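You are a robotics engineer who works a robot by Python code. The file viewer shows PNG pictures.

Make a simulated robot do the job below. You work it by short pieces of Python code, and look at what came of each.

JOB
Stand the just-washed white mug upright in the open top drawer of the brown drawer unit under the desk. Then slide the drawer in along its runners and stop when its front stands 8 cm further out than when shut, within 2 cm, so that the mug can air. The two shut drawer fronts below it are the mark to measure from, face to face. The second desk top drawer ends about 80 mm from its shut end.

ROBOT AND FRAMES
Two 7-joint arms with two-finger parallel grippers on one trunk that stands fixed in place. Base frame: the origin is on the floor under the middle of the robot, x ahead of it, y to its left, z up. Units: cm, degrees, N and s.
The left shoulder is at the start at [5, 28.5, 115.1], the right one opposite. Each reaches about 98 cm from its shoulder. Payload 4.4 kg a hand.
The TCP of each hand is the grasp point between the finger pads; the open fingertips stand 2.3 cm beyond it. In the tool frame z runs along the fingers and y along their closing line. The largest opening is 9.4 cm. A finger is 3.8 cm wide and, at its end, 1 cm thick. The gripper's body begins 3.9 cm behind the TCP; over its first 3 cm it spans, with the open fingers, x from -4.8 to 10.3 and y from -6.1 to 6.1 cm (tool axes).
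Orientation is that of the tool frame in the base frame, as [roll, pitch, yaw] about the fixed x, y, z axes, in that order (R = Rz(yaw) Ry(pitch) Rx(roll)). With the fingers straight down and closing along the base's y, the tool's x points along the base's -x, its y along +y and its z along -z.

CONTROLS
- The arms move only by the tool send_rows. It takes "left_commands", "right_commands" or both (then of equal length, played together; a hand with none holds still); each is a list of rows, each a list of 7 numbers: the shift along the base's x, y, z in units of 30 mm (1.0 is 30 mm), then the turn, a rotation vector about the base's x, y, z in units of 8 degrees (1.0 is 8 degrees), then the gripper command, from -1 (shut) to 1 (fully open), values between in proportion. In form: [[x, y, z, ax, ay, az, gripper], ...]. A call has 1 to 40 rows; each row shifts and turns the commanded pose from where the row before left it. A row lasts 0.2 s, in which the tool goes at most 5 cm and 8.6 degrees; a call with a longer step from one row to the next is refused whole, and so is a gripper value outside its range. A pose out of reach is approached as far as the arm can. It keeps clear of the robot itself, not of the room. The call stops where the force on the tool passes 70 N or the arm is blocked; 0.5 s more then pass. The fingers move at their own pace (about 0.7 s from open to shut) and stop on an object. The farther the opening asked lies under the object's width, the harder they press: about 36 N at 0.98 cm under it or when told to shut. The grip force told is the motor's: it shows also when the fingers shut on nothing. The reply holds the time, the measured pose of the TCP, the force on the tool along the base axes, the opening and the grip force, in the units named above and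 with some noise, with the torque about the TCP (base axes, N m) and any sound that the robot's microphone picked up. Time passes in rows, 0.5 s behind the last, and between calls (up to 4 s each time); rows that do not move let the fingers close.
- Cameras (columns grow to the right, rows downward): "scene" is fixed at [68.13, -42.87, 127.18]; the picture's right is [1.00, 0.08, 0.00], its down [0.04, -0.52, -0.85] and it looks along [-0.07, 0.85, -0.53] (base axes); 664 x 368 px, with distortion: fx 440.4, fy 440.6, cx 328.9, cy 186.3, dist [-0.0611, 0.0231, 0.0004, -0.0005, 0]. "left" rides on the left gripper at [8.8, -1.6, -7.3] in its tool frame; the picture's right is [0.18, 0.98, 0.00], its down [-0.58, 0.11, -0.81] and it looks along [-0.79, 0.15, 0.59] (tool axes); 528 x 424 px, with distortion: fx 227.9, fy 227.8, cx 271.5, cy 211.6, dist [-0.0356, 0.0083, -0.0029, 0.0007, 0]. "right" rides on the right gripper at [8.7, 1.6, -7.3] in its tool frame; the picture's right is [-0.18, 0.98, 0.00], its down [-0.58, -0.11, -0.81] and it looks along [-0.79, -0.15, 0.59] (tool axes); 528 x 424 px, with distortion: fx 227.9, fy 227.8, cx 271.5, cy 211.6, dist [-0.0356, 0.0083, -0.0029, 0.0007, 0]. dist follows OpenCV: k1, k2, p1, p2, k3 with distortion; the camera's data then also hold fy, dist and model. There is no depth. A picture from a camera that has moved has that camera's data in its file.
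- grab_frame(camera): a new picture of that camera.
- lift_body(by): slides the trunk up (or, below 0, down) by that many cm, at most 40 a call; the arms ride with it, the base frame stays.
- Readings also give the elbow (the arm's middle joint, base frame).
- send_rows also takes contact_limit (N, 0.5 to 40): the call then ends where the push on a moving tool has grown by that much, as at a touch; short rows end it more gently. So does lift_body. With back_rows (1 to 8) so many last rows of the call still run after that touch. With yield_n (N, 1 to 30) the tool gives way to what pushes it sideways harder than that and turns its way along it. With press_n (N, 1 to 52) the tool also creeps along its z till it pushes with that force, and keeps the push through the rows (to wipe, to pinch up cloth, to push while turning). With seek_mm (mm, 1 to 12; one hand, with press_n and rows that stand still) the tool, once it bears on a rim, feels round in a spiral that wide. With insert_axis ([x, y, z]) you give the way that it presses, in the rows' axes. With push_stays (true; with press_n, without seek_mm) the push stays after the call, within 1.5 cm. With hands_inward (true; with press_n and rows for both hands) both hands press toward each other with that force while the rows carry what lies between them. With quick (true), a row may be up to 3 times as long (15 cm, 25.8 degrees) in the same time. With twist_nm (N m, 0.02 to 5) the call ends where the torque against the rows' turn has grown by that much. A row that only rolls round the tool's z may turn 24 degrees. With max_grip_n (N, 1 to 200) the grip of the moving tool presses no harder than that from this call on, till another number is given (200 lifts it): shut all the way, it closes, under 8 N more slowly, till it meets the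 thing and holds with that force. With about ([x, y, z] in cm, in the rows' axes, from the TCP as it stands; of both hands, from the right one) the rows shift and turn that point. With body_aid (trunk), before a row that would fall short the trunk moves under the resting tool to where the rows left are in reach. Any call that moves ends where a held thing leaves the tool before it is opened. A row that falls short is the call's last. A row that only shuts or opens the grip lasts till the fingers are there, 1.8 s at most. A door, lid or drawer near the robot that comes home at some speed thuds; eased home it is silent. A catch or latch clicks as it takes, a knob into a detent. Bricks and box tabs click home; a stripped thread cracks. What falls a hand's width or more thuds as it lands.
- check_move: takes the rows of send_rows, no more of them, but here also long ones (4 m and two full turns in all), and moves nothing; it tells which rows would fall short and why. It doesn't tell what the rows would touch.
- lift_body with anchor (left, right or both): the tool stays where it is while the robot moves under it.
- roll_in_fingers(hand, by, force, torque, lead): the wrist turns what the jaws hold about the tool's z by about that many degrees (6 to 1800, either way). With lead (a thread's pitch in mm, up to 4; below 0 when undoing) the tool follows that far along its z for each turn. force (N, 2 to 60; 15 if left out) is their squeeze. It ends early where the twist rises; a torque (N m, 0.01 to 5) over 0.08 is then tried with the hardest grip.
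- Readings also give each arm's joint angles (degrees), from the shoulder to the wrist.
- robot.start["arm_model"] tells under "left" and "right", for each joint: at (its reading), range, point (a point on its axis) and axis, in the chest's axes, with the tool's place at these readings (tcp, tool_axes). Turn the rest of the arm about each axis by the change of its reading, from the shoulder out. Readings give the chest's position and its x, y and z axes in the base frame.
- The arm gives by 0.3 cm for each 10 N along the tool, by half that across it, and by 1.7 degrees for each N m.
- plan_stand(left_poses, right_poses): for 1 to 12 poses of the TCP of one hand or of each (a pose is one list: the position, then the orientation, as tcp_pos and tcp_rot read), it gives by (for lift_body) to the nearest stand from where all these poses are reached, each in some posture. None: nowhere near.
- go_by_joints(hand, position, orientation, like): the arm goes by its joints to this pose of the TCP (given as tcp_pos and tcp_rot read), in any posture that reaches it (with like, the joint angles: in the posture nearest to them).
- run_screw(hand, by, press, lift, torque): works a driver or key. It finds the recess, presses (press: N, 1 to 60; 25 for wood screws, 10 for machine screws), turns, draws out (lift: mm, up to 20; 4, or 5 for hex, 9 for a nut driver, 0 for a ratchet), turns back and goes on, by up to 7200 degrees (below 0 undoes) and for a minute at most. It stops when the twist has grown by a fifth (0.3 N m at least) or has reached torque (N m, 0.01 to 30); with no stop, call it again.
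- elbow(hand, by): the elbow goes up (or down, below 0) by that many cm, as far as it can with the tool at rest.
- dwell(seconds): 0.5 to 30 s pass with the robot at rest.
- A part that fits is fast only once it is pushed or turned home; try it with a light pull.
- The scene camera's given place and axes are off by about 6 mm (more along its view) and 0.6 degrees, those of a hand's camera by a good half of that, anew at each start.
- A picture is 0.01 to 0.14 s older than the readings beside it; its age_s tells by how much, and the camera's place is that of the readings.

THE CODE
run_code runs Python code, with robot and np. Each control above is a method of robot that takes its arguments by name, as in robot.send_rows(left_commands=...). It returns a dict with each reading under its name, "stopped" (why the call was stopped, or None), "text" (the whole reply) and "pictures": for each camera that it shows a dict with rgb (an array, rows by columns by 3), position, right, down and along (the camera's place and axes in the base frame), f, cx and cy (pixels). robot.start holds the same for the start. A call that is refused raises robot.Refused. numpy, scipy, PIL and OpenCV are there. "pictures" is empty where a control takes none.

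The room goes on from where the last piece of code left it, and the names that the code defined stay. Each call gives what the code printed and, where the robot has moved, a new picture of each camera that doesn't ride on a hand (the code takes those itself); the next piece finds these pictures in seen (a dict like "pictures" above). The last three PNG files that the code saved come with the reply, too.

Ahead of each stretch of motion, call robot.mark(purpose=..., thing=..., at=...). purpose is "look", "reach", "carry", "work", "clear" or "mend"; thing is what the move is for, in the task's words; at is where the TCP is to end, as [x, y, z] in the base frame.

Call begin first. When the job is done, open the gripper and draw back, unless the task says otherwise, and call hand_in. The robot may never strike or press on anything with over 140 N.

Request:
begin()

```text
The code runs in /workdir/runs/start0.
time_s: 0.0
left_tcp_pos: [39.58, 51.94, 95.71]
left_tcp_rot: [-179.9, 0.0, 180.0]
left_wrist_force: [-0.2, 0.2, -0.7]
left_torque: [-0.01, 0.01, -0.01]
left_gripper_width: 9.41
left_gripper_force: 0.0
left_joint angles: [-15.3, 75.0, 19.2, 124.2, 79.8, -100.8, 28.8]
left_elbow: [4.3, 68.97, 104.89]
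right_tcp_pos: [58.75, 4.43, 92.23]
right_tcp_rot: [-179.9, -0.1, 179.9]
right_wrist_force: [-0.1, -0.3, 0.6]
right_torque: [-0.02, 0.0, -0.04]
right_gripper_width: 9.42
right_gripper_force: 0.1
right_joint angles: [81.9, 9.7, -88.8, 84.4, -97.9, 89.1, -105.3]
right_elbow: [46.42, -33.57, 109.46]
trunk travel left (down, up): [-23.1, 33.3]
chest position: [-0.07, 0.0, 115.2]
chest axes: [[1.0, -0.0002, 0.0], [0.0002, 1.0, 0.0], [0.0, 0.0, 1.0]]
at 0 s; pictures: scene
```

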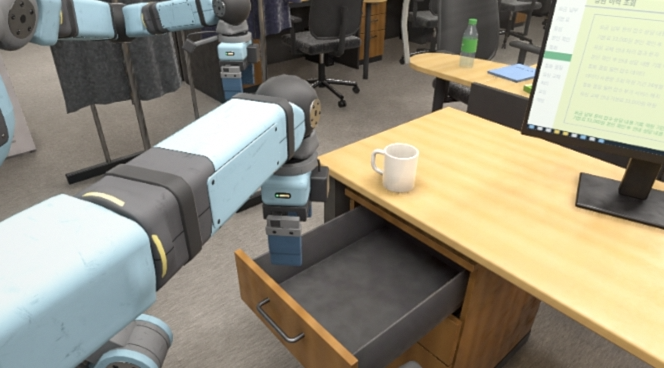

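```python
from PIL import Image
import cv2
print(robot.start.keys())
print(robot.start['text'])
print(robot.start['arm_model'])
P={}
for c in ['scene','left','right']:
    r=robot.grab_frame(camera=c)
    p=r['pictures'][c]
    P[c]=p
    print(c,{k:v for k,v in p.items() if k!='rgb'})
    im=Image.fromarray(p['rgb']); im.resize((im.width*2,im.height*2),Image.LANCZOS).save(f'{c}0.png')
```

```text
dict_keys(['stopped', 'text', 'time_s', 'left_tcp_pos', 'left_tcp_rot', 'left_wrist_force', 'left_torque', 'left_gripper_width', 'left_gripper_force', 'left_joint angles', 'left_elbow', 'right_tcp_pos', 'right_tcp_rot', 'right_wrist_force', 'right_torque', 'right_gripper_width', 'right_gripper_force', 'right_joint angles', 'right_elbow', 'trunk travel left (down, up)', 'chest position', 'chest axes', 'pictures', 'arm_model'])
time_s: 0.0
left_tcp_pos: [39.58, 51.94, 95.71]
left_tcp_rot: [-179.9, 0.0, 180.0]
left_wrist_force: [-0.2, 0.2, -0.7]
left_torque: [-0.01, 0.01, -0.01]
left_gripper_width: 9.41
left_gripper_force: 0.0
left_joint angles: [-15.3, 75.0, 19.2, 124.2, 79.8, -100.8, 28.8]
left_elbow: [4.3, 68.97, 104.89]
right_tcp_pos: [58.75, 4.43, 92.23]
right_tcp_rot: [-179.9, -0.1, 179.9]
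right_wrist_force: [-0.1, -0.3, 0.6]
right_torque: [-0.02, 0.0, -0.04]
right_gripper_width: 9.42
right_gripper_force: 0.1
right_joint angles: [81.9, 9.7, -88.8, 84.4, -97.9, 89.1, -105.3]
right_elbow: [46.42, -33.57, 109.46]
trunk travel left (down, up): [-23.1, 33.3]
chest position: [-0.07, 0.0, 115.2]
chest axes: [[1.0, -0.0002, 0.0], [0.0002, 1.0, 0.0], [0.0, 0.0, 1.0]]
{'left': {'at': [-15.28, 75.0, 19.15, 124.24, 79.77, -100.81, 28.79], 'range': [[-66.0, 170.0], [-23.0, 147.0], [-147.0, 147.0], [2.0, 144.0], [-164.0, 164.0], [-115.0, 115.0], [-172.0, 172.0]], 'point': [[5.0, 20.94, 0.0], [5.0, 28.5, 0.0], [4.14, 40.67, -3.15], [4.12, 69.24, -10.38], [16.15, 64.87, -8.32], [39.56, 52.0, -3.23], [39.56, 52.0, -8.73]], 'axis': [[0.0, -1.0, 0.0], [0.9647, 0.0, -0.2635], [0.0682, -0.9659, 0.2497], [0.0761, -0.2446, -0.9666], [-0.8607, 0.4733, -0.1875], [-0.4819, -0.8763, 0.0], [0.0, 0.0, 1.0]], 'slides': [False, False, False, False, False, False, False], 'tcp': [39.56, 52.0, -19.43], 'tool_axes': [[-1.0, 0.0002, 0.0], [0.0002, 1.0, 0.0], [0.0, 0.0, -1.0]]}, 'right': {'at': [81.9, 9.7, -88.75, 84.38, -97.92, 89.11, -105.29], 'range': [[-66.0, 170.0], [-23.0, 147.0], [-147.0, 147.0], [2.0, 144.0], [-164.0, 164.0], [-115.0, 115.0], [-172.0, 172.0]], 'point': [[5.0, -20.94, 0.0], [5.0, -28.5, 0.0], [17.3, -30.62, -1.75], [46.33, -33.61, -5.83], [51.62, -21.8, -6.31], [58.83, 4.43, -6.74], [58.82, 4.43, -12.24]], 'axis': [[0.0, -1.0, 0.0], [-0.1408, 0.0, -0.99], [0.9759, -0.1686, -0.1388], [0.1372, -0.0215, 0.9903], [0.2647, 0.9642, -0.0157], [-0.9643, 0.2648, 0.0001], [-0.0001, -0.0002, -1.0]], 'slides': [False, False, False, False, False, False, False], 'tcp': [58.82, 4.43, -22.94], 'tool_axes': [[-1.0, 0.0011, 0.0001], [0.0011, 1.0, -0.0002], [-0.0001, -0.0002, -1.0]]}}
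scene {'position': array([ 68.13, -42.87, 127.18]), 'right': array([0.9964, 0.0843, 0.    ]), 'down': array([ 0.0443, -0.5232, -0.8511]), 'along': array([-0.0717,  0.848 , -0.5251]), 'f': 440.4, 'cx': 328.9, 'cy': 186.3, 'fy': 440.6, 'dist': array([-0.0611,  0.0231,  0.0004, -0.0005,  0.    ]), 'model': 'radial', 'age_s': 0.049}
left {'position': array([ 30.81,  50.32, 103.03]), 'right': array([-0.1829,  0.9831,  0.0017]), 'down': array([0.5822, 0.1069, 0.806 ]), 'along': array([ 0.7922,  0.1484, -0.5919]), 'f': 227.9, 'cx': 271.5, 'cy': 211.6, 'fy': 227.8, 'dist': array([-0.0356,  0.0083, -0.0029,  0.0007,  0.    ]), 'model': 'radial', 'age_s': 0.038}
right {'position': array([49.91,  6.05, 99.48]), 'right': array([1.858e-01, 9.826e-01, 4.000e-04]), 'down': array([ 0.582 , -0.1104,  0.8056]), 'along': array([ 0.7916, -0.1495, -0.5924]), 'f': 227.9, 'cx': 271.5, 'cy': 211.6, 'fy': 227.8, 'dist': array([-0.0356,  0.0083, -0.0029,  0.0007,  0.    ]), 'model': 'radial', 'age_s': 0.032}
at 0 s; pictures: scene0.png, left0.png, right0.png
```

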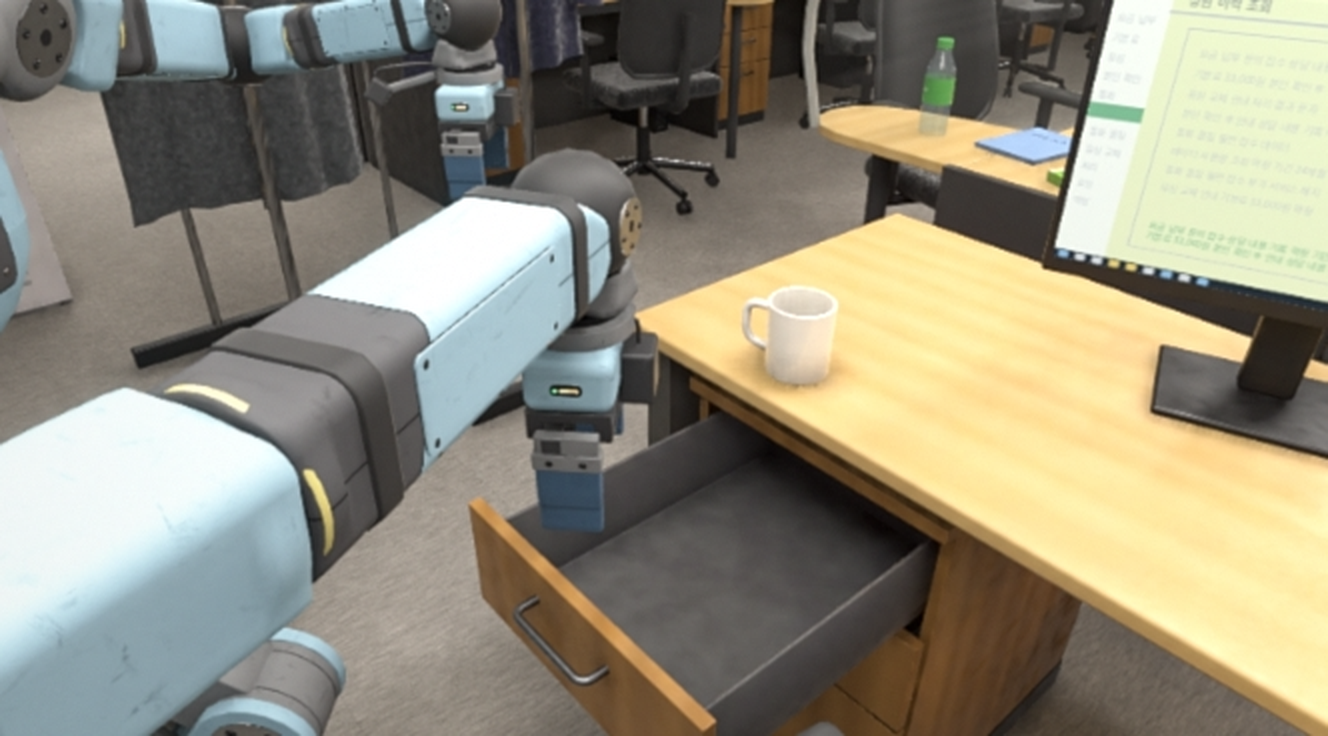

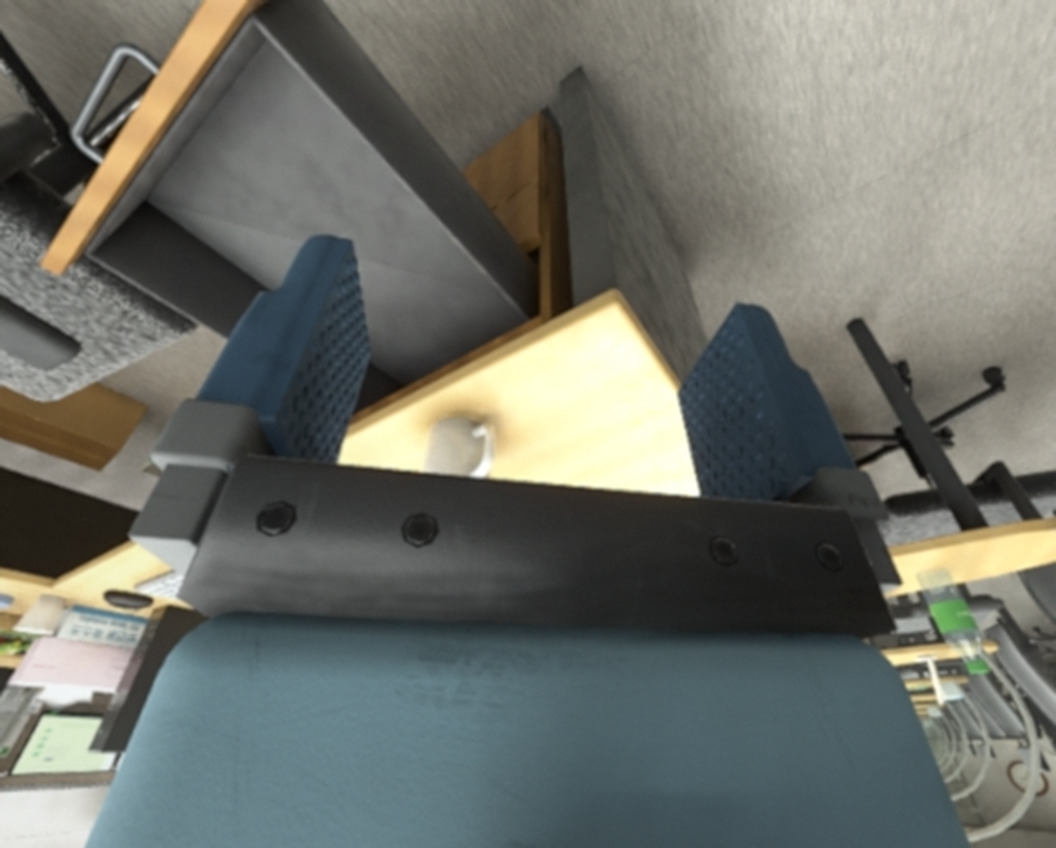

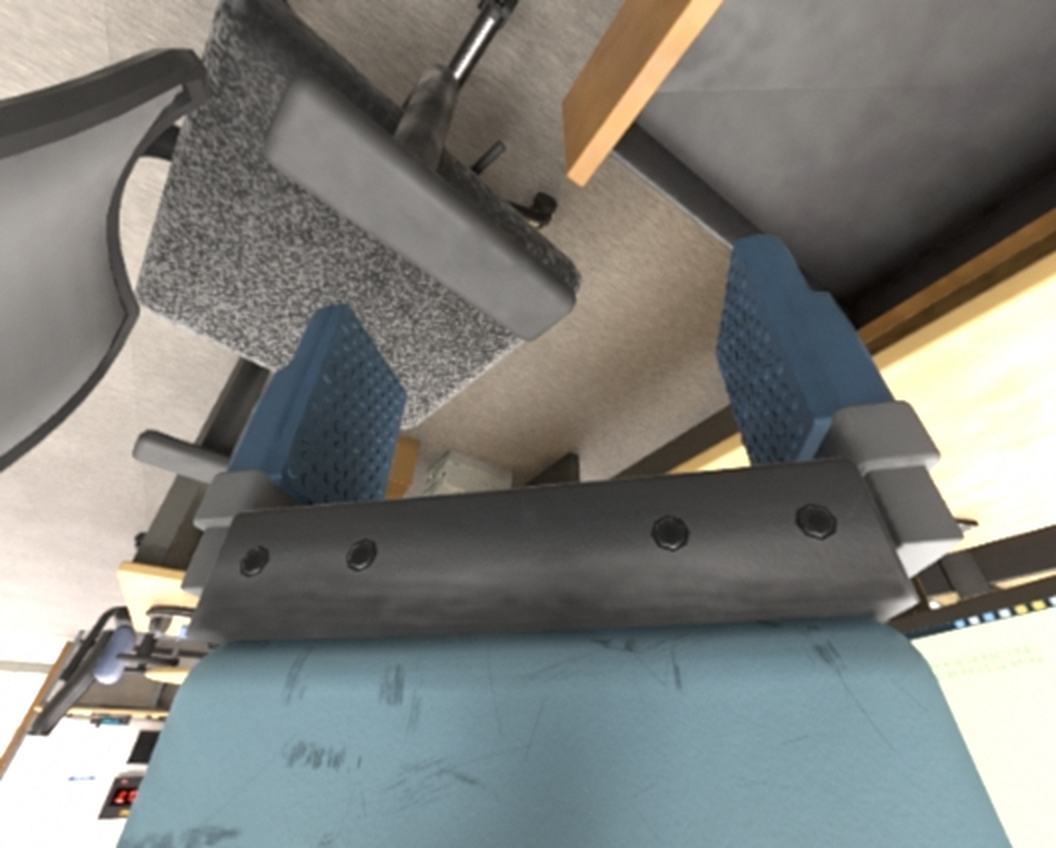

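```python
def K(p): return np.array([[p['f'],0,p['cx']],[0,p.get('fy',p['f']),p['cy']],[0,0,1]])
def Rm(p): return np.array([p['right'],p['down'],p['along']])
def ray(p,u,v):
    q=cv2.undistortPoints(np.array([[[u,v]]],float),K(p),np.array(p['dist'])).ravel()
    d=Rm(p).T@np.array([q[0],q[1],1]); return np.array(p['position'],float),d/np.linalg.norm(d)
def proj(p,X):
    X=np.atleast_2d(np.array(X,float)); Y=(X-p['position'])@Rm(p).T
    q,_=cv2.projectPoints(Y,np.zeros(3),np.zeros(3),K(p),np.array(p['dist'])); return q.reshape(-1,2)
def tri(*obs):
    A=np.zeros((3,3));b=np.zeros(3);rs=[]
    for p,u,v in obs:
        o,d=ray(p,u,v);M=np.eye(3)-np.outer(d,d);A+=M;b+=M@o;rs.append((o,M))
    X=np.linalg.solve(A,b); return X.round(2),[round(np.linalg.norm(M@(X-o)),2) for o,M in rs]
def onz(p,u,v,z):
    o,d=ray(p,u,v); return (o+d*(z-o[2])/d[2]).round(2)
from PIL import ImageDraw
def crop(p,x0,y0,x1,y1,s,name,pts=None,step=10,gamma=1.0):
    a=p['rgb']
    if gamma!=1: a=(255*(a/255.)**gamma).astype(np.uint8)
    im=Image.fromarray(a).crop((x0,y0,x1,y1)).resize(((x1-x0)*s,(y1-y0)*s),Image.BICUBIC)
    d=ImageDraw.Draw(im)
    for x in range((x0//step+1)*step,x1,step):
        X=(x-x0+.5)*s; d.line([X,0,X,6],fill=(255,0,0)); d.text((X+2,6),str(x),fill=(255,0,0))
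    for y in range((y0//step+1)*step,y1,step):
        Y=(y-y0+.5)*s; d.line([0,Y,6,Y],fill=(255,0,0)); d.text((8,Y-5),str(y),fill=(255,0,0))
    if pts is not None:
        for u,v in pts:
            X=(u-x0+.5)*s;Y=(v-y0+.5)*s; d.ellipse([X-1.5,Y-1.5,X+1.5,Y+1.5],fill=(0,255,0))
    im.save(name)
crop(P['scene'],220,180,500,368,5,'a.png',step=20)
crop(P['left'],0,0,330,250,4,'b.png',step=20)
crop(P['scene'],350,125,440,205,12,'c.png')
```

```text
at 0 s; pictures: a.png, b.png, c.png
```

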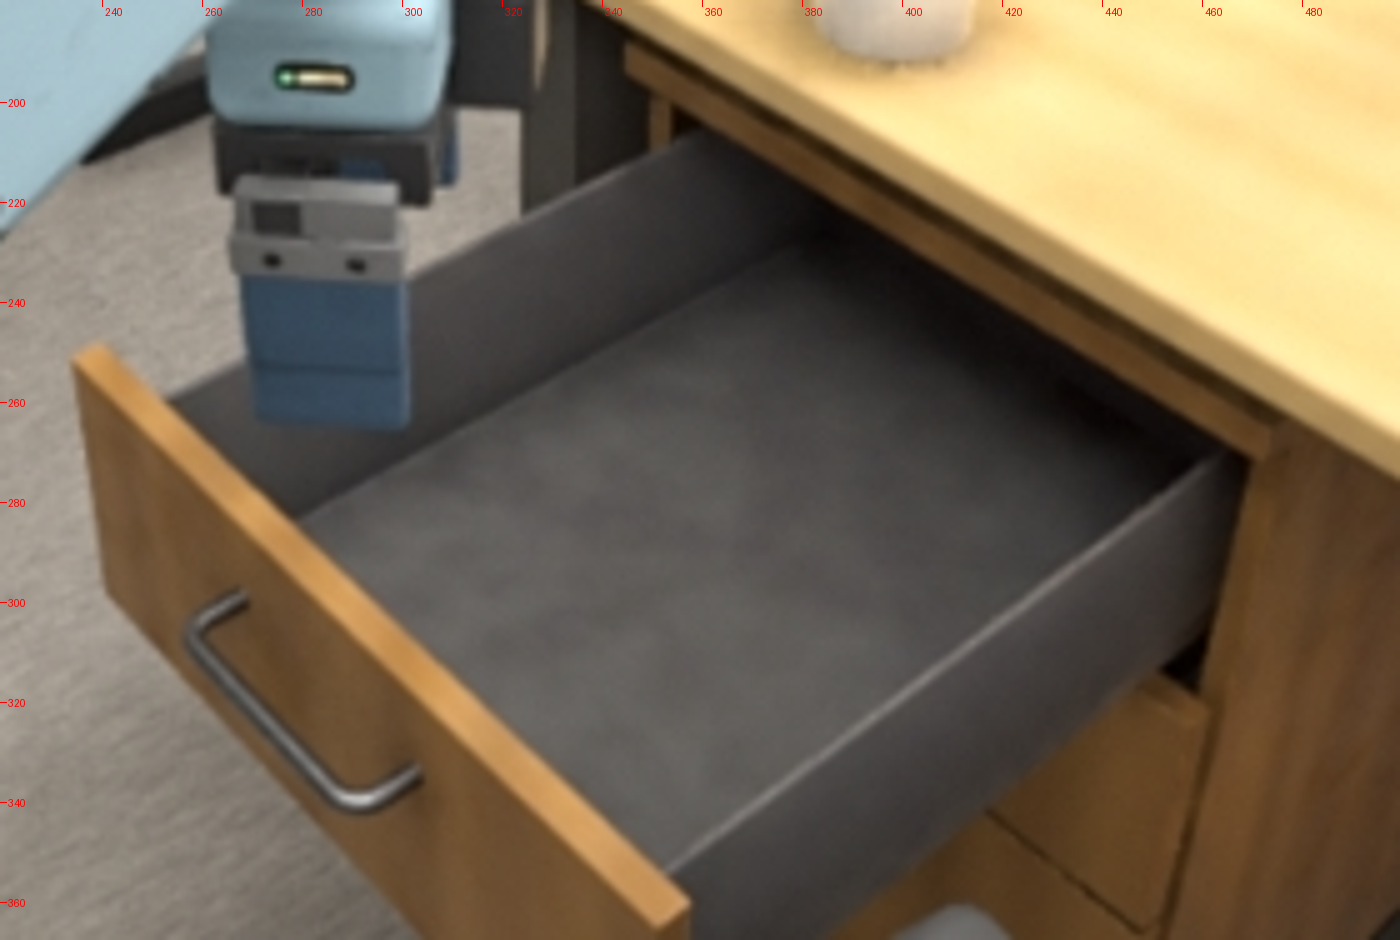

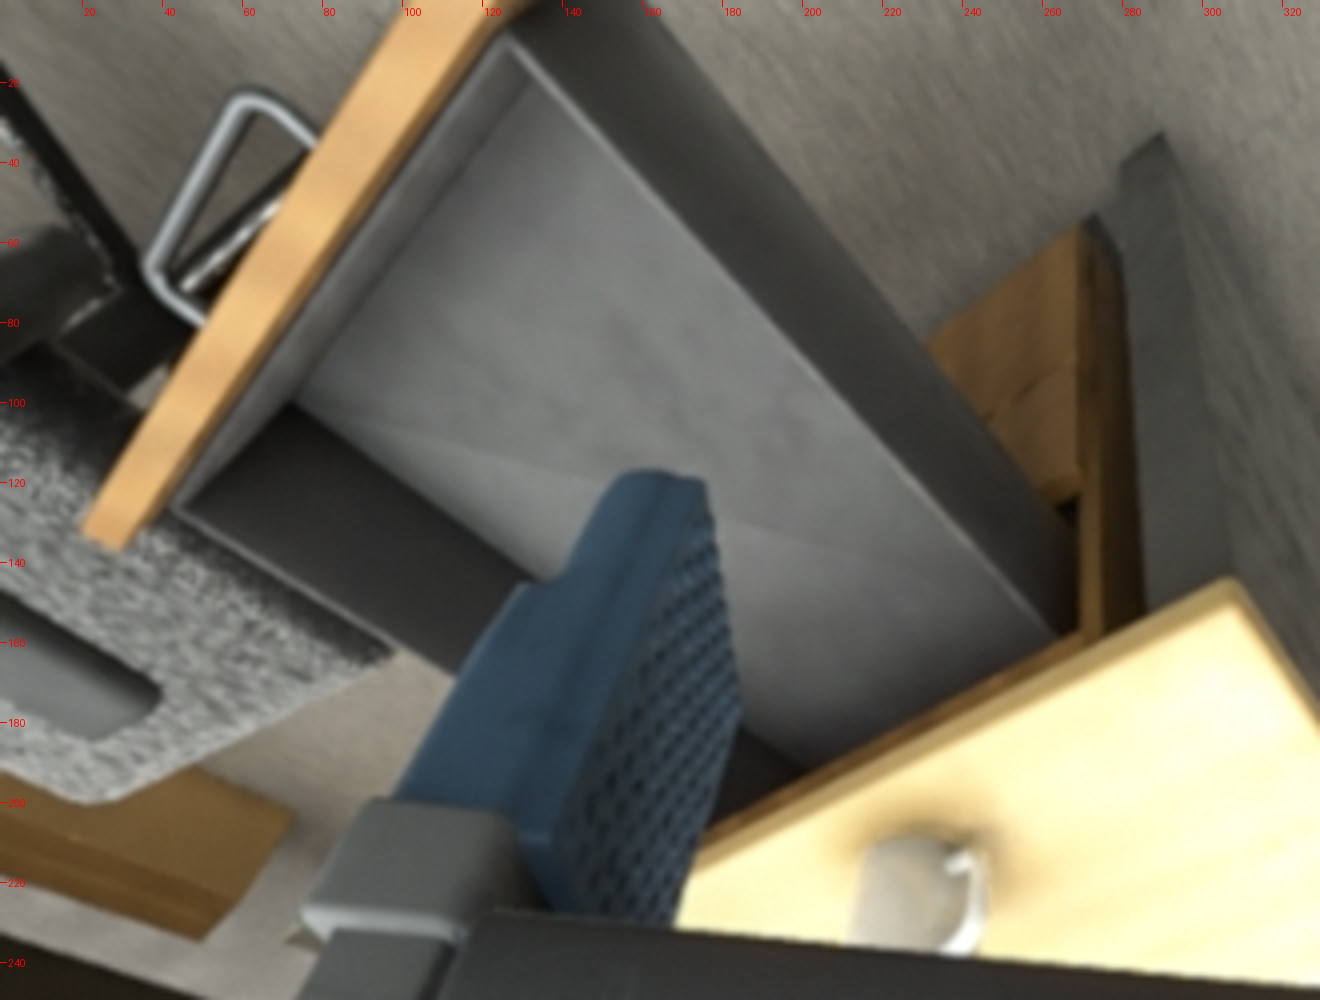

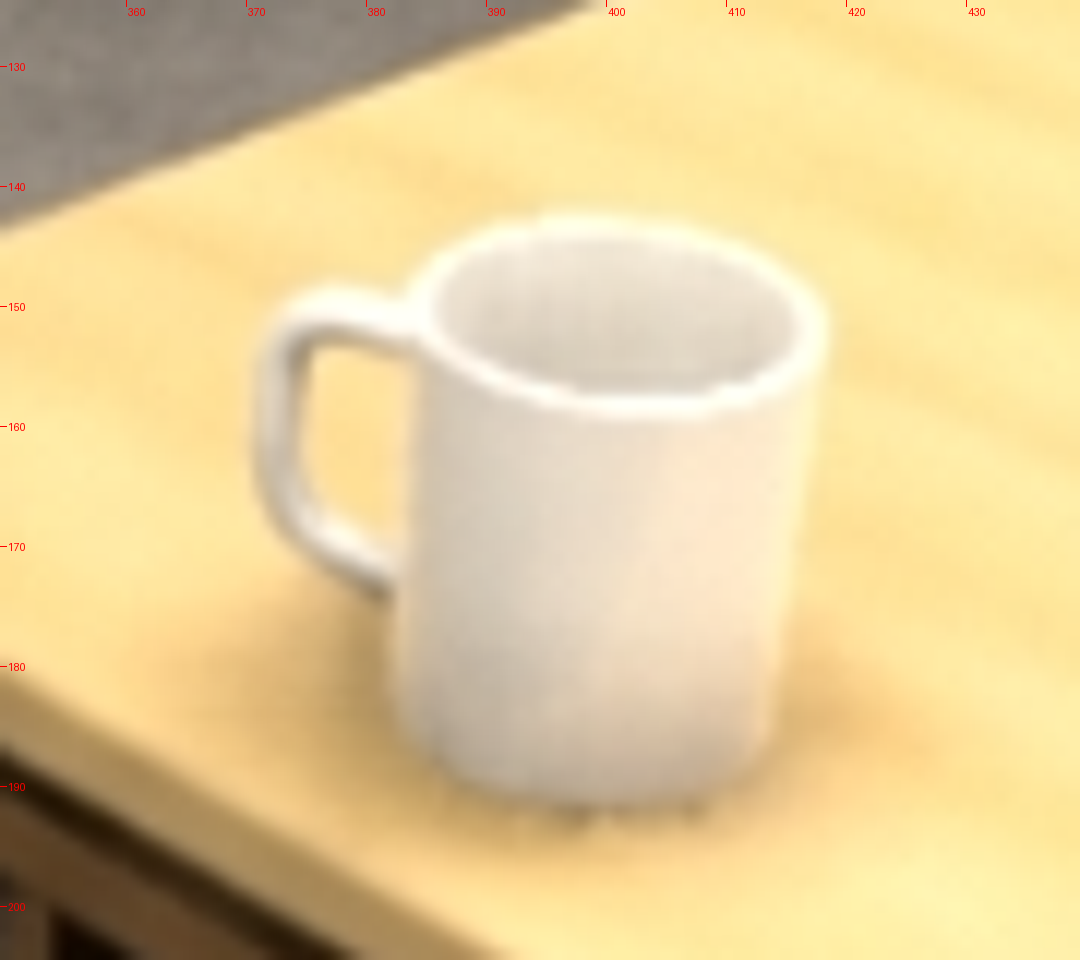

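```python
crop(P['right'],260,0,528,200,5,'a.png',step=20,gamma=0.7)
crop(P['scene'],300,135,400,225,12,'b.png',gamma=0.7)
crop(P['scene'],400,240,540,368,8,'c.png',gamma=0.7)
S,L,Rr=P['scene'],P['left'],P['right']
print('front top near outer',tri((S,350.7,365),(L,19.2,133.2),(Rr,283.5,87.5)))
print('front top near inner',tri((S,357.3,360.2),(L,29.5,137.3),(Rr,291,92.5)))
print('desk corner',tri((S,317.5,157.5),(L,307,149.5)))
print('handle1',tri((S,257.5,307),(L,60,24)))
print('handle2',tri((S,290,340),(L,37,67)))
```

```text
front top near outer (array([67.38,  4.29, 62.8 ]), [np.float64(0.49), np.float64(0.45), np.float64(0.53)])
front top near inner (array([68.45,  5.43, 62.56]), [np.float64(0.49), np.float64(0.44), np.float64(0.45)])
desk corner (array([55.68, 61.61, 70.81]), [np.float64(0.75), np.float64(0.75)])
handle1 (array([47.74, 19.45, 58.43]), [np.float64(0.34), np.float64(0.34)])
handle2 (array([55.59, 11.75, 58.31]), [np.float64(0.51), np.float64(0.51)])
at 0 s; pictures: a.png, b.png, c.png
```

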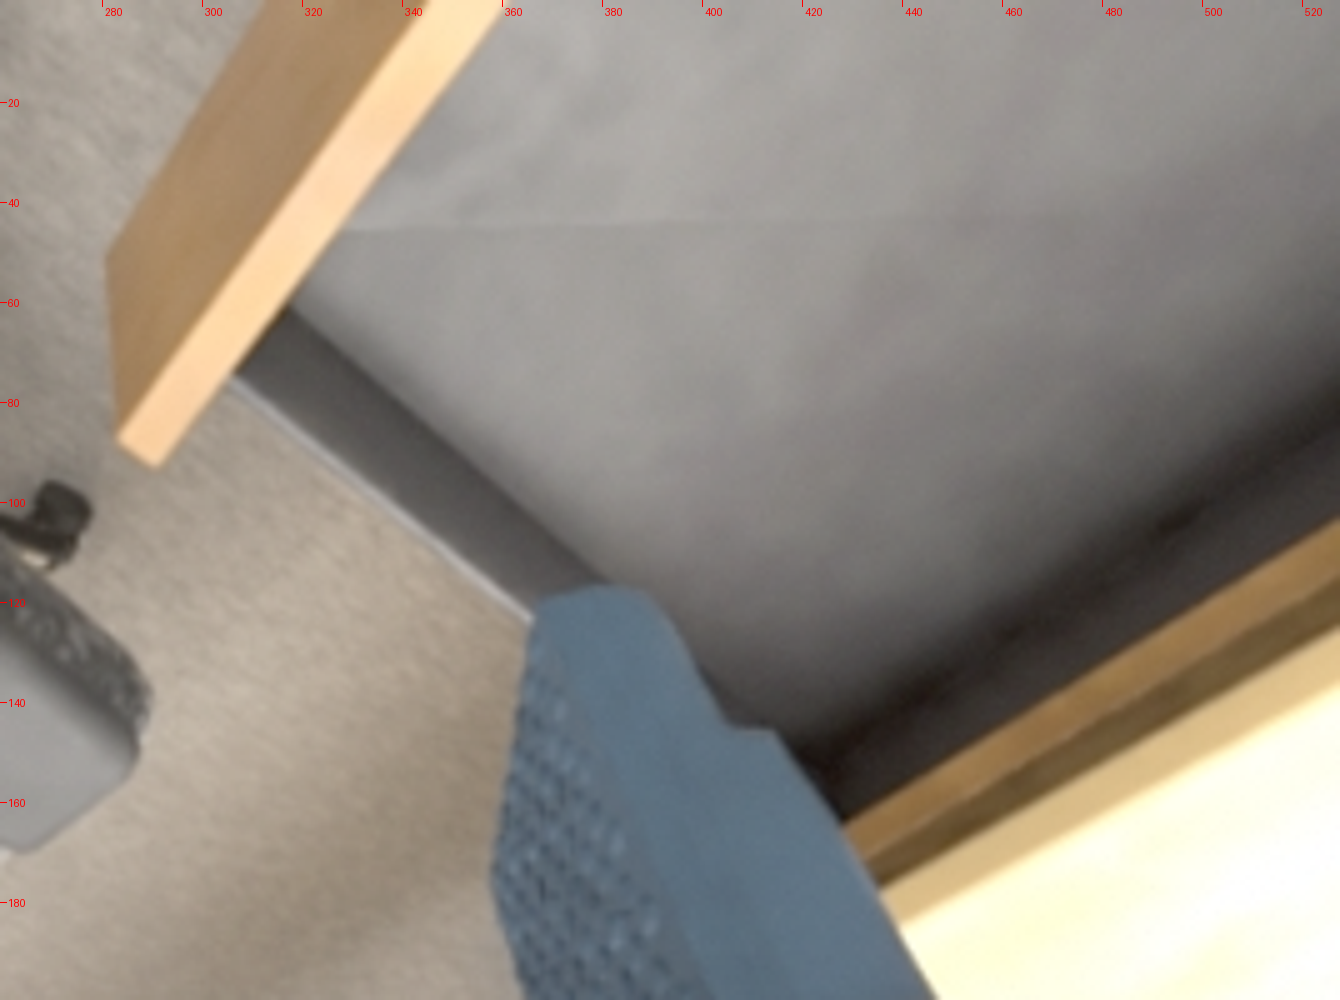

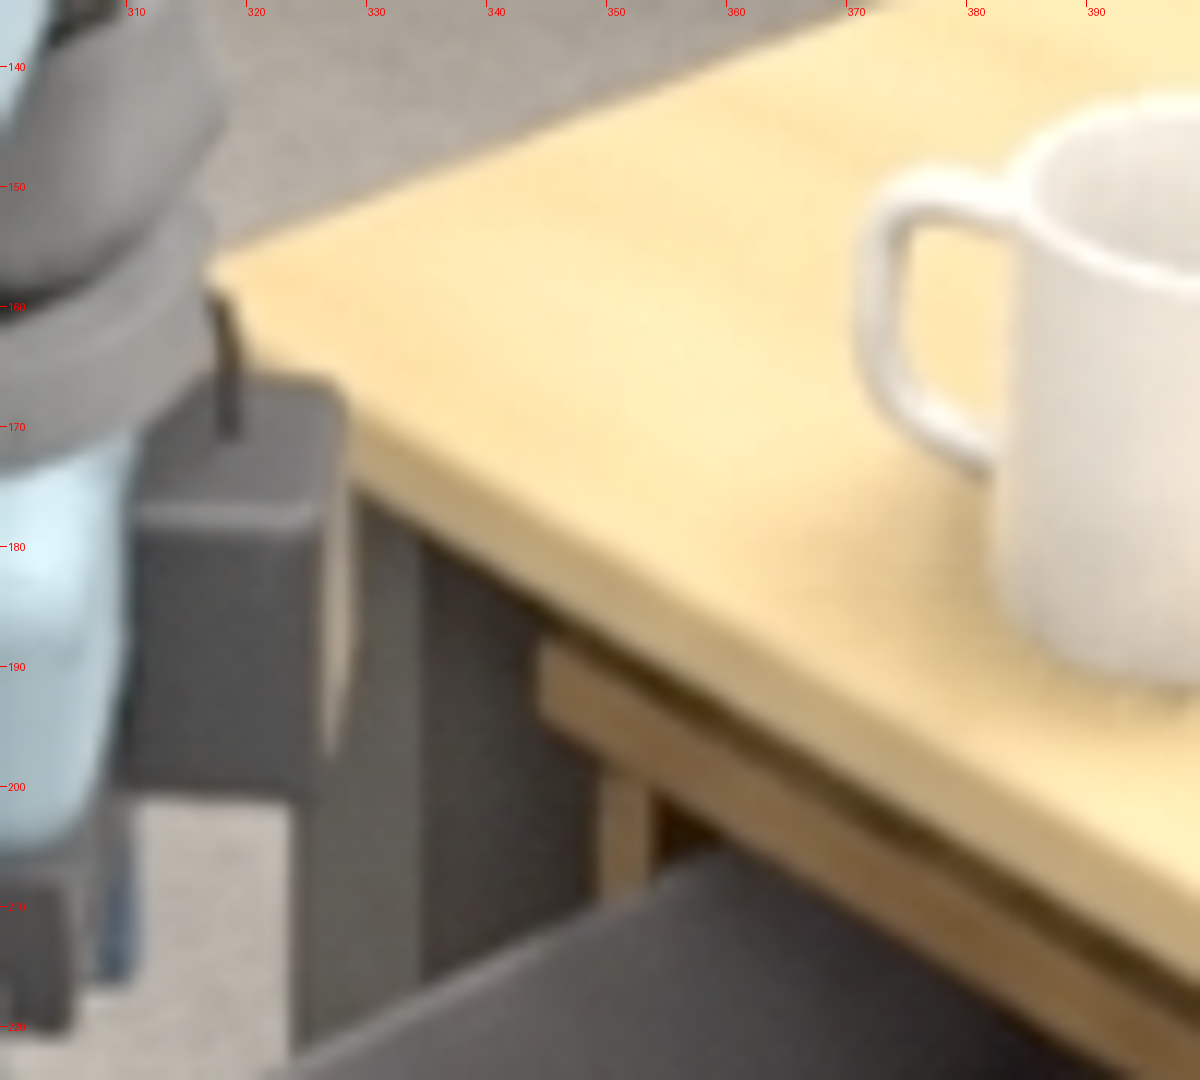

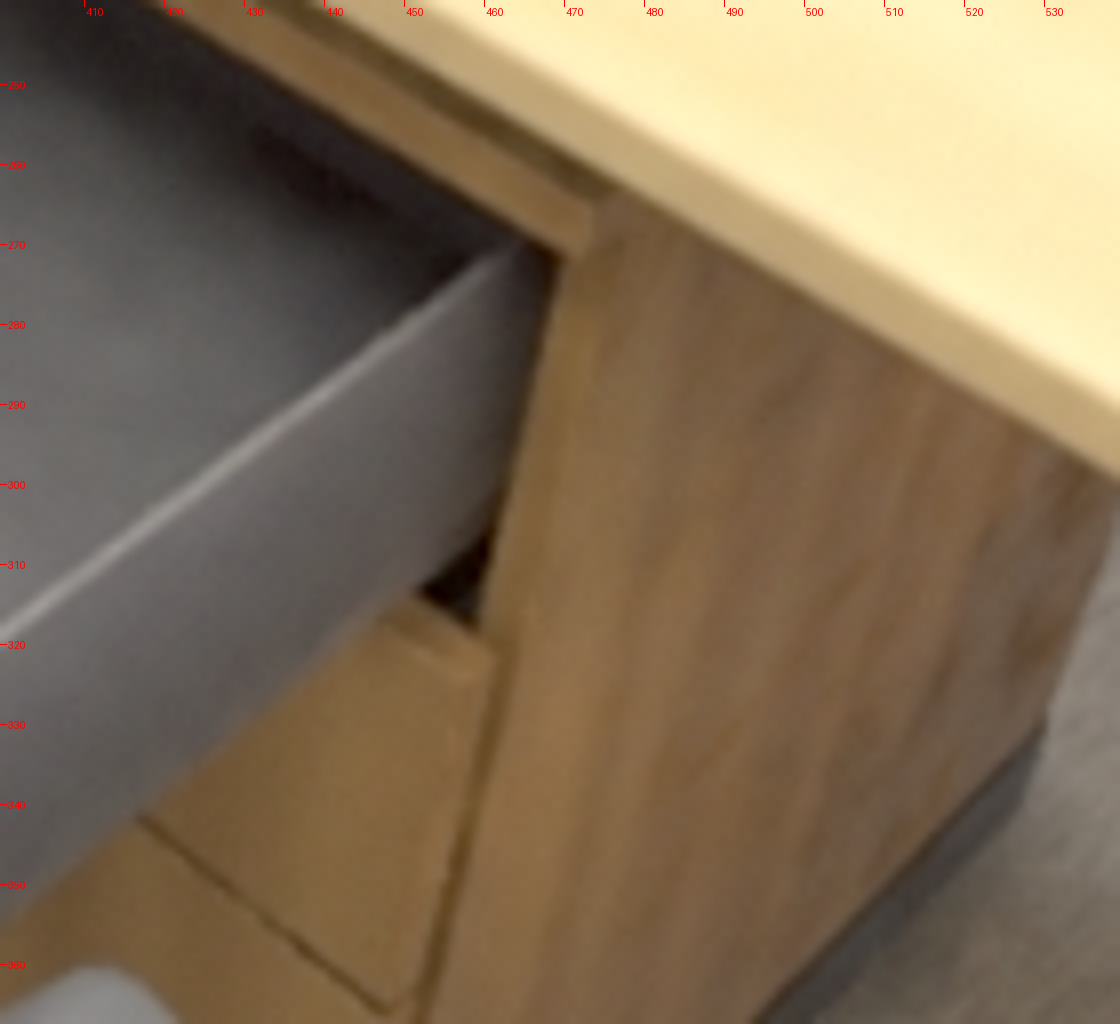

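```python
for n,uv in dict(farouter=(233.7,251.5),farinner=(239.5,248),nearouter=(350.7,365),nearinner=(357.3,360.2)).items(): print(n,onz(S,*uv,62.8))
for n,uv in dict(c=(317,157),e1=(350,180),e2=(450,240),e3=(539,288),far=(448,107)).items(): print(n,onz(S,*uv,71),onz(S,*uv,72))
for n,uv in dict(ptl=(344.3,194.3),ptr=(473,273.5),ptr2=(469,271.5)).items(): print(n,onz(S,*uv,63))
print(onz(S,400.7,150.5,80.5),onz(S,398,183,71))
print(onz(S,457,323.5,49))
crop(P['left'],215,25,320,175,8,'a.png',gamma=0.6)
crop(P['left'],190,190,280,250,12,'b.png',gamma=1.3)
crop(P['scene'],225,240,365,368,8,'c.png',gamma=0.8)
```

```text
farouter [40.33 31.44 62.8 ]
farinner [41.33 32.76 62.8 ]
nearouter [67.86  4.15 62.8 ]
nearinner [68.94  5.2  62.8 ]
c [55.95 62.72 71.  ] [56.17 60.84 72.  ]
e1 [65.44 51.27 71.  ] [65.49 49.6  72.  ]
e2 [86.81 29.18 71.  ] [86.48 27.9  72.  ]
e3 [100.84  16.53  71.  ] [100.26  15.47  72.  ]
far [ 97.16 103.44  71.  ] [ 96.64 100.83  72.  ]
ptl [63.85 57.03 63.  ]
ptr [92.71 28.37 63.  ]
ptr2 [91.97 28.93 63.  ]
[77.09 49.76 80.5 ] [77.29 50.84 71.  ]
[91.33 26.96 49.  ]
at 0 s; pictures: a.png, b.png, c.png
```

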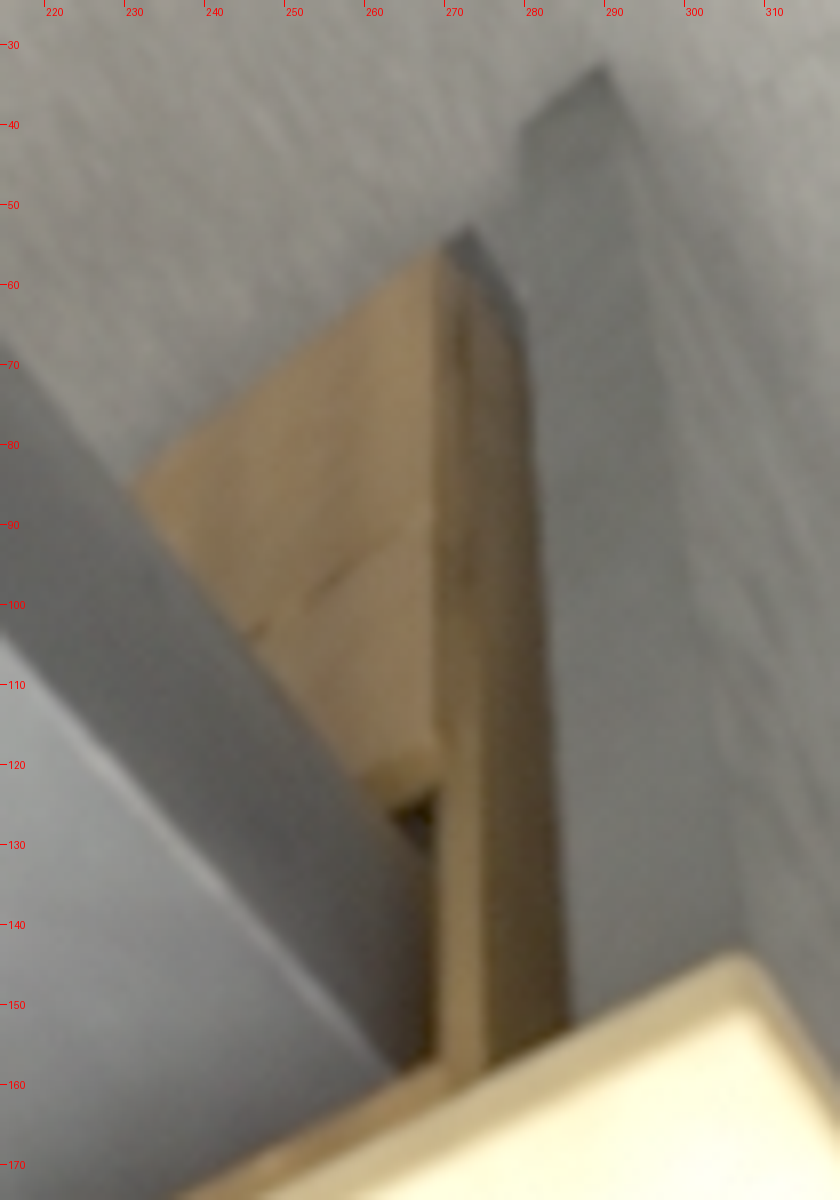

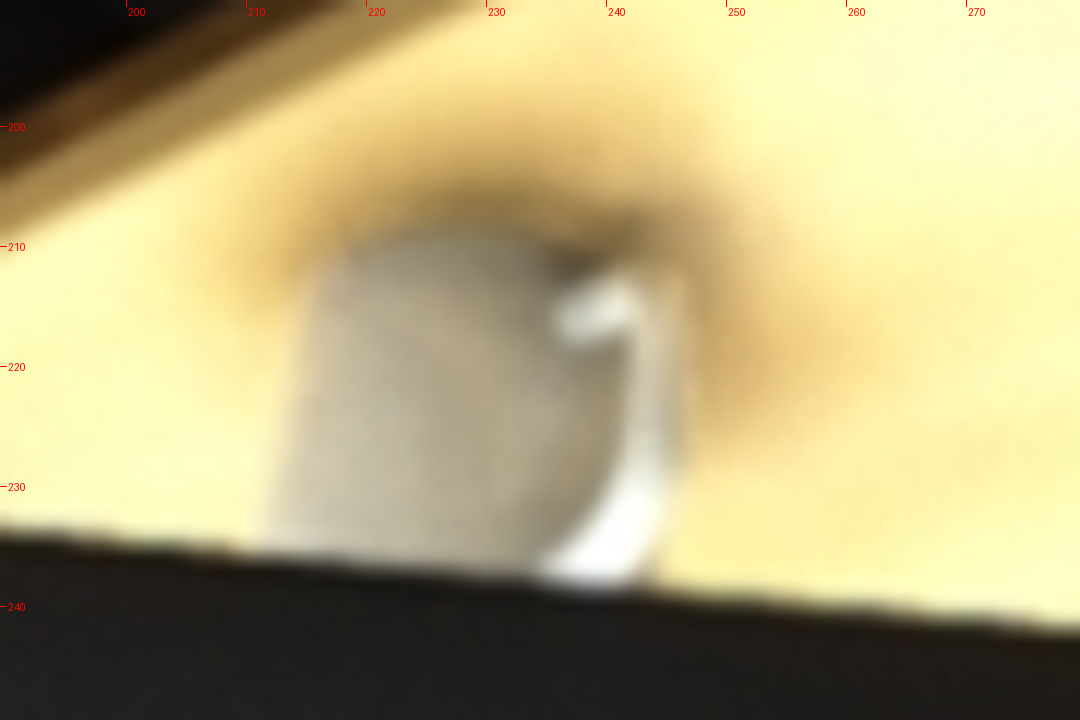

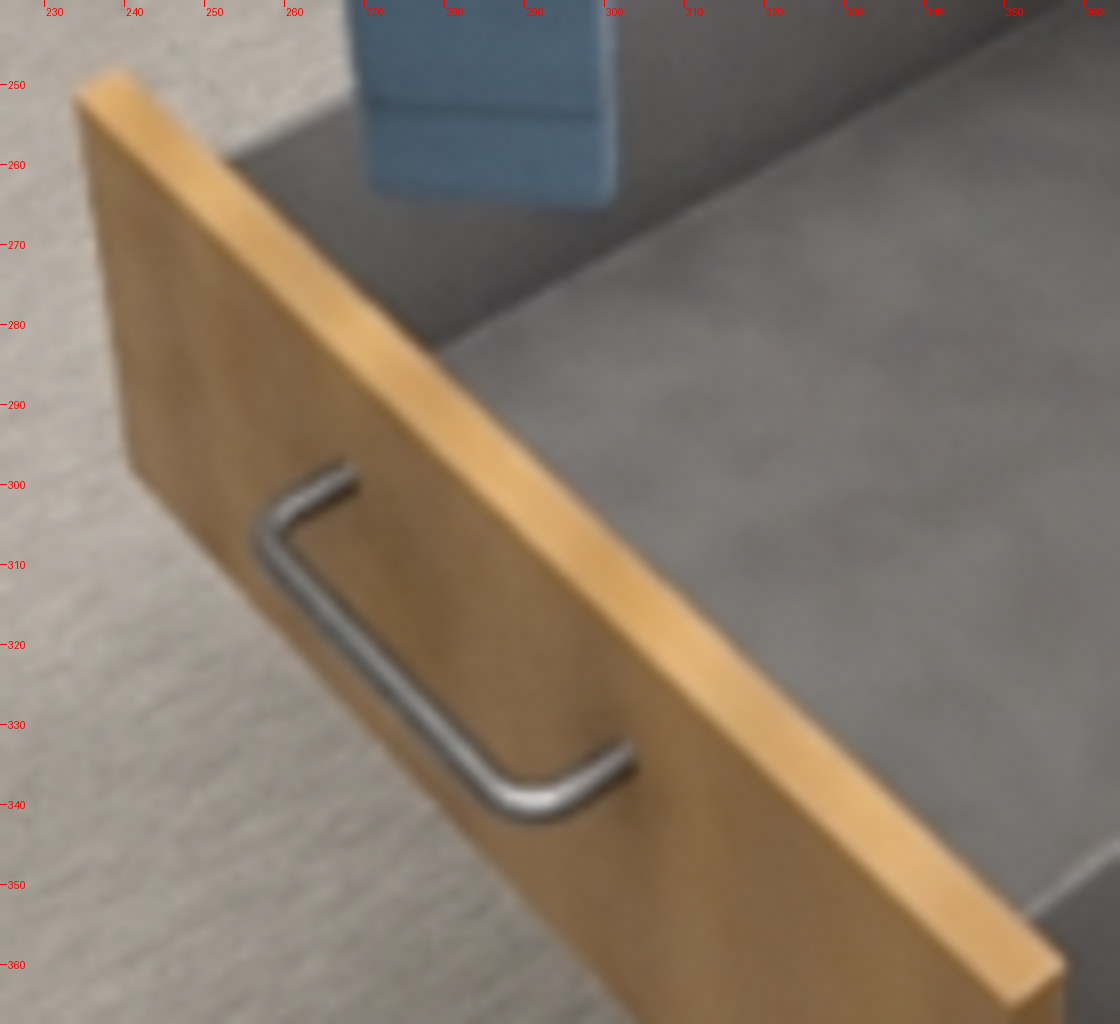

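```python
from scipy.optimize import least_squares
from scipy.spatial.transform import Rotation as Ro
np.set_printoptions(suppress=True,precision=2,linewidth=150)
V={'S0':(S,'scene'),'L0':(L,'left'),'R0':(Rr,'right')}
par0=dict(yaw=45,ox=67.6,oy=4.2,zt=62.8,zb=49,W=38.8,t=1.7,D=32.7,z2=48.7,z3=35,s=2.2,zs=60,zf=50.5,zsb=50,zp0=63,zp1=65,ap=33,ac=34.6,si=1.5,so=-0.3,zd=71,ad=31.5,bd=49,zd0=69,ha=-3.3,hz=58.4,hw=6,zbot=5,mx=77,my=50,mr=4.1,mh=9.5)
def campert(p,e):
    q=dict(p);R=Rm(p);U,_,Vt=np.linalg.svd(R);R=U@Vt
    R2=Ro.from_rotvec(np.radians(e[3:])).as_matrix()@R
    q['position']=np.array(p['position'])+R.T@e[:3];q['right'],q['down'],q['along']=R2;return q
def W3(m,a,b,z):
    c,s=np.cos(np.radians(m['yaw'])),np.sin(np.radians(m['yaw']))
    return np.array([m['ox']+a*c-b*s,m['oy']+a*s+b*c,z])
def ev(m,e): return eval(e,{'None':None},dict(m,_=None))
# line: 'a,b,z' with _ for the free coordinate
OBS=[
('S0','0,W,zt',[(233.7,251.4)]),('S0','t,W,zt',[(239.7,247.8)]),('S0','0,0,zt',[(350.8,365.3)]),('S0','t,0,zt',[(357.7,360.2)]),('S0','0,W,zb',[(240.6,298)]),
('S0','0,_,zb',[(304,367)]),
('S0','_,W-s,zs',[(252.5,259.2),(303.5,233.9),(359.5,206.1)]),('S0','_,W-s-0.2,zf',[(279.5,283.5),(339.5,250.5),(379.5,229)]),
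('S0','_,s,zs',[(353.1,353.1),(459.5,272.5)]),('S0','_,s-0.2,zsb',[(399.5,355),(451.4,313.5),(460.8,305.8)]),
('S0','D,0,z2',[(458,324.8)]),('S0','D+t,0,z2',[(462,321.2)]),('S0','D,_,z2',[(447,317)]),('S0','D+t,_,z2',[(452,314.1),(458.9,318.5)]),
('S0','D,_,z3',[(416.8,341.6)]),('S0','D,0,z3',[(448,366)]),('S0','D+t,0,_',[(451.5,366.4)]),
('S0','ap,_,zp0',[(418.3,239.5),(469.5,271.8),(393.3,224.3)]),('S0','ap,W-so,zp0',[(344.5,194.1)]),('S0','ap,W-so,zp1',[(344.7,187.8)]),('S0','ap,so,zp1',[(473.9,265.8)]),
('S0','ac,si,_',[(469.5,272),(459.3,317.6)]),('S0','ac,W-si,_',[(353.8,200.3),(353.7,207.4)]),('S0','ac,W-so,_',[(349.5,198.7),(349.5,209.5)]),
('S0','ad,bd,zd',[(316.2,156.7)]),('S0','_,bd,zd',[(372.5,134.5),(349.5,143.7)]),('S0','ad,_,zd',[(349.5,180.3),(445,239.5),(539.5,290.5)][:1]),
('S0','ha,_,hz',[(261,313),(283,335)]),('S0','0,W/2+hw,hz',[(268.3,298.8)]),('S0','0,W/2-hw,hz',[(303.2,333.7)]),
('L0','0,0,zt',[(18.8,132.5)]),('L0','t,0,zt',[(29.5,137.8)]),('L0','0,_,zt',[(103.3,-.5)]),('L0','t,_,zt',[(125.3,-.5)]),
('L0','_,W-s,zs',[(125.8,9.5),(264.5,159)]),('L0','_,W-s+0.2,zsb',[(160.8,-.5),(230.8,85.8)]),('L0','_,s,zs',[(43.3,127),(112,168.3)]),
('L0','_,s+0.2,zf',[(73.3,99.5),(135.8,143.8),(185.8,181.5),(200.8,191.5)]),
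('L0','D,W,z2',[(268.9,117.6)]),('L0','D+t,_,z2',[(263,126.4),(269.1,123.3)]),('L0','D,_,z3',[(245.1,104.5),(257,96)]),('L0','D,W,_',[(268.9,57),(268.9,112)]),('L0','D,_,zbot',[(230.8,85.1),(269.5,54.5)]),
('L0','ac,W-si,_',[(269.5,130.8),(269.5,155.8)]),('L0','ac,W-so,_',[(274.9,130.8),(275.4,157)]),
('L0','ad,bd,zd',[(307.8,149.8)]),('L0','ha,_,hz',[(55,32),(40,61)]),
('R0','0,0,zt',[(282.7,87.5)]),('R0','t,0,zt',[(291,93.5)]),('R0','0,0,zb',[(280.5,51.5)]),('R0','0,_,zt',[(345.5,-.5)]),('R0','t,_,zt',[(361.5,-.5)]),('R0','0,_,zb',[(312.7,-.5)]),
('R0','_,s,zs',[(306.5,75.5),(365.5,123)]),('R0','_,s+0.2,zf',[(318.5,60.5),(381.5,115.5)]),
('R0','ap,_,zp0',[(428.5,164.5),(527,103)]),('R0','ap,_,zp1',[(432.5,171.5),(527,113.5)]),('R0','ad,_,zd',[(439.7,184.3),(527,136.5)]),
]
def ring(m,z,r,n=72):
    th=np.linspace(0,2*np.pi,n,endpoint=False);return np.c_[m['mx']+r*np.cos(th),m['my']+r*np.sin(th),np.full(n,z)]
MUG=[('S0','rim',[(400,142.2),(418.4,151.5),(383.2,150),(403,159.2),(390,143.9),(412,145),(392,157),(413,157.3)]),
('S0','side',[(383.5,160),(382,180),(417,162),(414.3,183)]),('S0','base',[(399,191.6)]),
('L0','side',[(215,216),(211.7,233),(241.5,222)]),('L0','base',[(228,208.3)])]
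FING=[('S0',(58.75-1.9,4.43-5.7,89.93),(270.2,263.8)),('S0',(58.75+1.9,4.43-5.7,89.93),(301.2,265.6))]
def resid(x,names,verbose=False):
    m=dict(zip(names,x)); E={c:x[len(names)+6*i:len(names)+6*i+6] for i,c in enumerate(['scene','left','right'])}
    C={k:campert(p,E[c]) for k,(p,c) in V.items()}; r=[]
    for v,e,pts in OBS:
        q=ev(m,e);p=C[v];rr=[]
        if None in q:
            A=W3(m,*[0 if k is None else k for k in q]);B=W3(m,*[10 if k is None else k for k in q])
            n=np.cross(A-p['position'],B-A);n/=np.linalg.norm(n);nc=Rm(p)@n
            for uv in pts:
                o,d=ray(p,*uv);rr.append(n@d/(d@p['along'])/np.hypot(nc[0],nc[1])*p['f'])
        else: rr=list(proj(p,W3(m,*q))[0]-pts[0])
        if verbose and max(np.abs(rr))>1: print(v,e,np.round(rr,1))
        r+=[k/0.6 for k in rr]
    for v,kind,pts in MUG:
        p=C[v];rr=[];c=np.array([m['mx'],m['my']])
        for uv in pts:
            o,d=ray(p,*uv)
            if kind=='side':
                dd=d[:2]/np.linalg.norm(d[:2]);w=c-o[:2];rr.append((abs(dd[0]*w[1]-dd[1]*w[0])-m['mr'])*p['f']/np.linalg.norm(np.r_[c,75]-o))
            else:
                z,rad=(m['zd']+m['mh'],m['mr']) if kind=='rim' else (m['zd']+0.1,m['mr']-0.25)
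                X=o+d*(z-o[2])/d[2];w=X[:2]-c;w/=np.linalg.norm(w);Y=np.r_[c+w*rad,z];q=proj(p,[Y,Y+0.01*np.array([-w[1],w[0],0])]);tt=q[1]-q[0];tt/=np.linalg.norm(tt);ww=np.array(uv)-q[0];rr.append(tt[0]*ww[1]-tt[1]*ww[0])
        if verbose: print(v,kind,np.round(rr,1))
        r+=[k/0.6 for k in rr]
    for v,X,uv in FING:
        rr=proj(C[v],X)[0]-uv
        if verbose: print('fing',v,rr)
        r+=list(rr/1.5)
    for c,sc in (('scene',1),('left',.55),('right',.55)): r+=list(E[c]/(sc*np.array([.4,.4,.6,.4,.4,.4])))
    r+=[(m[k]-par0[k])/20 for k in names]
    if verbose: return m,E,C
    return np.array(r)
def fit():
    global m,E,C
    names=list(par0);x0=np.r_[[par0[k] for k in names],np.zeros(18)]
    s=least_squares(resid,x0,args=(names,),loss='soft_l1',f_scale=2)
    sd=np.sqrt(np.diag(np.linalg.inv(s.jac.T@s.jac)))
    m,E,C=resid(s.x,names,True)
    print(', '.join(f'{k}={m[k]:.2f}±{sd[i]:.2f}' for i,k in enumerate(names)));print(E)
fit()
```

```text
S0 ad,bd,zd [-4.3  1.4]
L0 _,W-s,zs [ 0.4 -1.2]
L0 D,W,z2 [-0.2 -1.2]
S0 rim [0.9 0.4 1.  0.8 0.4 0.5 0.4 0.4]
S0 side [-0.   0.   0.1 -0.2]
S0 base [-0.8]
L0 side [-0.7 -0.3 -5.5]
L0 base [-0.4]
fing S0 [ 0.63 -0.22]
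fing S0 [-0.49 -0.29]
yaw=44.88±0.17, ox=67.33±0.16, oy=4.46±0.18, zt=62.78±0.23, zb=47.85±0.33, W=39.17±0.20, t=1.65±0.04, D=34.03±0.29, z2=47.36±0.44, z3=31.93±0.57, s=2.91±0.07, zs=60.56±0.25, zf=48.94±0.31, zsb=48.23±0.39, zp0=63.75±0.27, zp1=65.72±0.26, ap=34.05±0.23, ac=36.01±0.22, si=1.10±0.10, so=-0.53±0.09, zd=71.66±0.24, ad=30.85±0.23, bd=49.48±0.24, zd0=69.00±20.00, ha=-3.23±0.06, hz=58.39±0.26, hw=6.05±0.11, zbot=6.08±1.03, mx=76.64±0.23, my=49.41±0.26, mr=3.89±0.06, mh=9.26±0.15
{'scene': array([-0.34, -0.29,  0.28,  0.01,  0.06, -0.09]), 'left': array([ 0.04, -0.02,  0.06,  0.08, -0.35,  0.01]), 'right': array([-0.02,  0.11,  0.16,  0.15,  0.15, -0.04])}
at 0 s; pictures: none, as the robot has not moved
```

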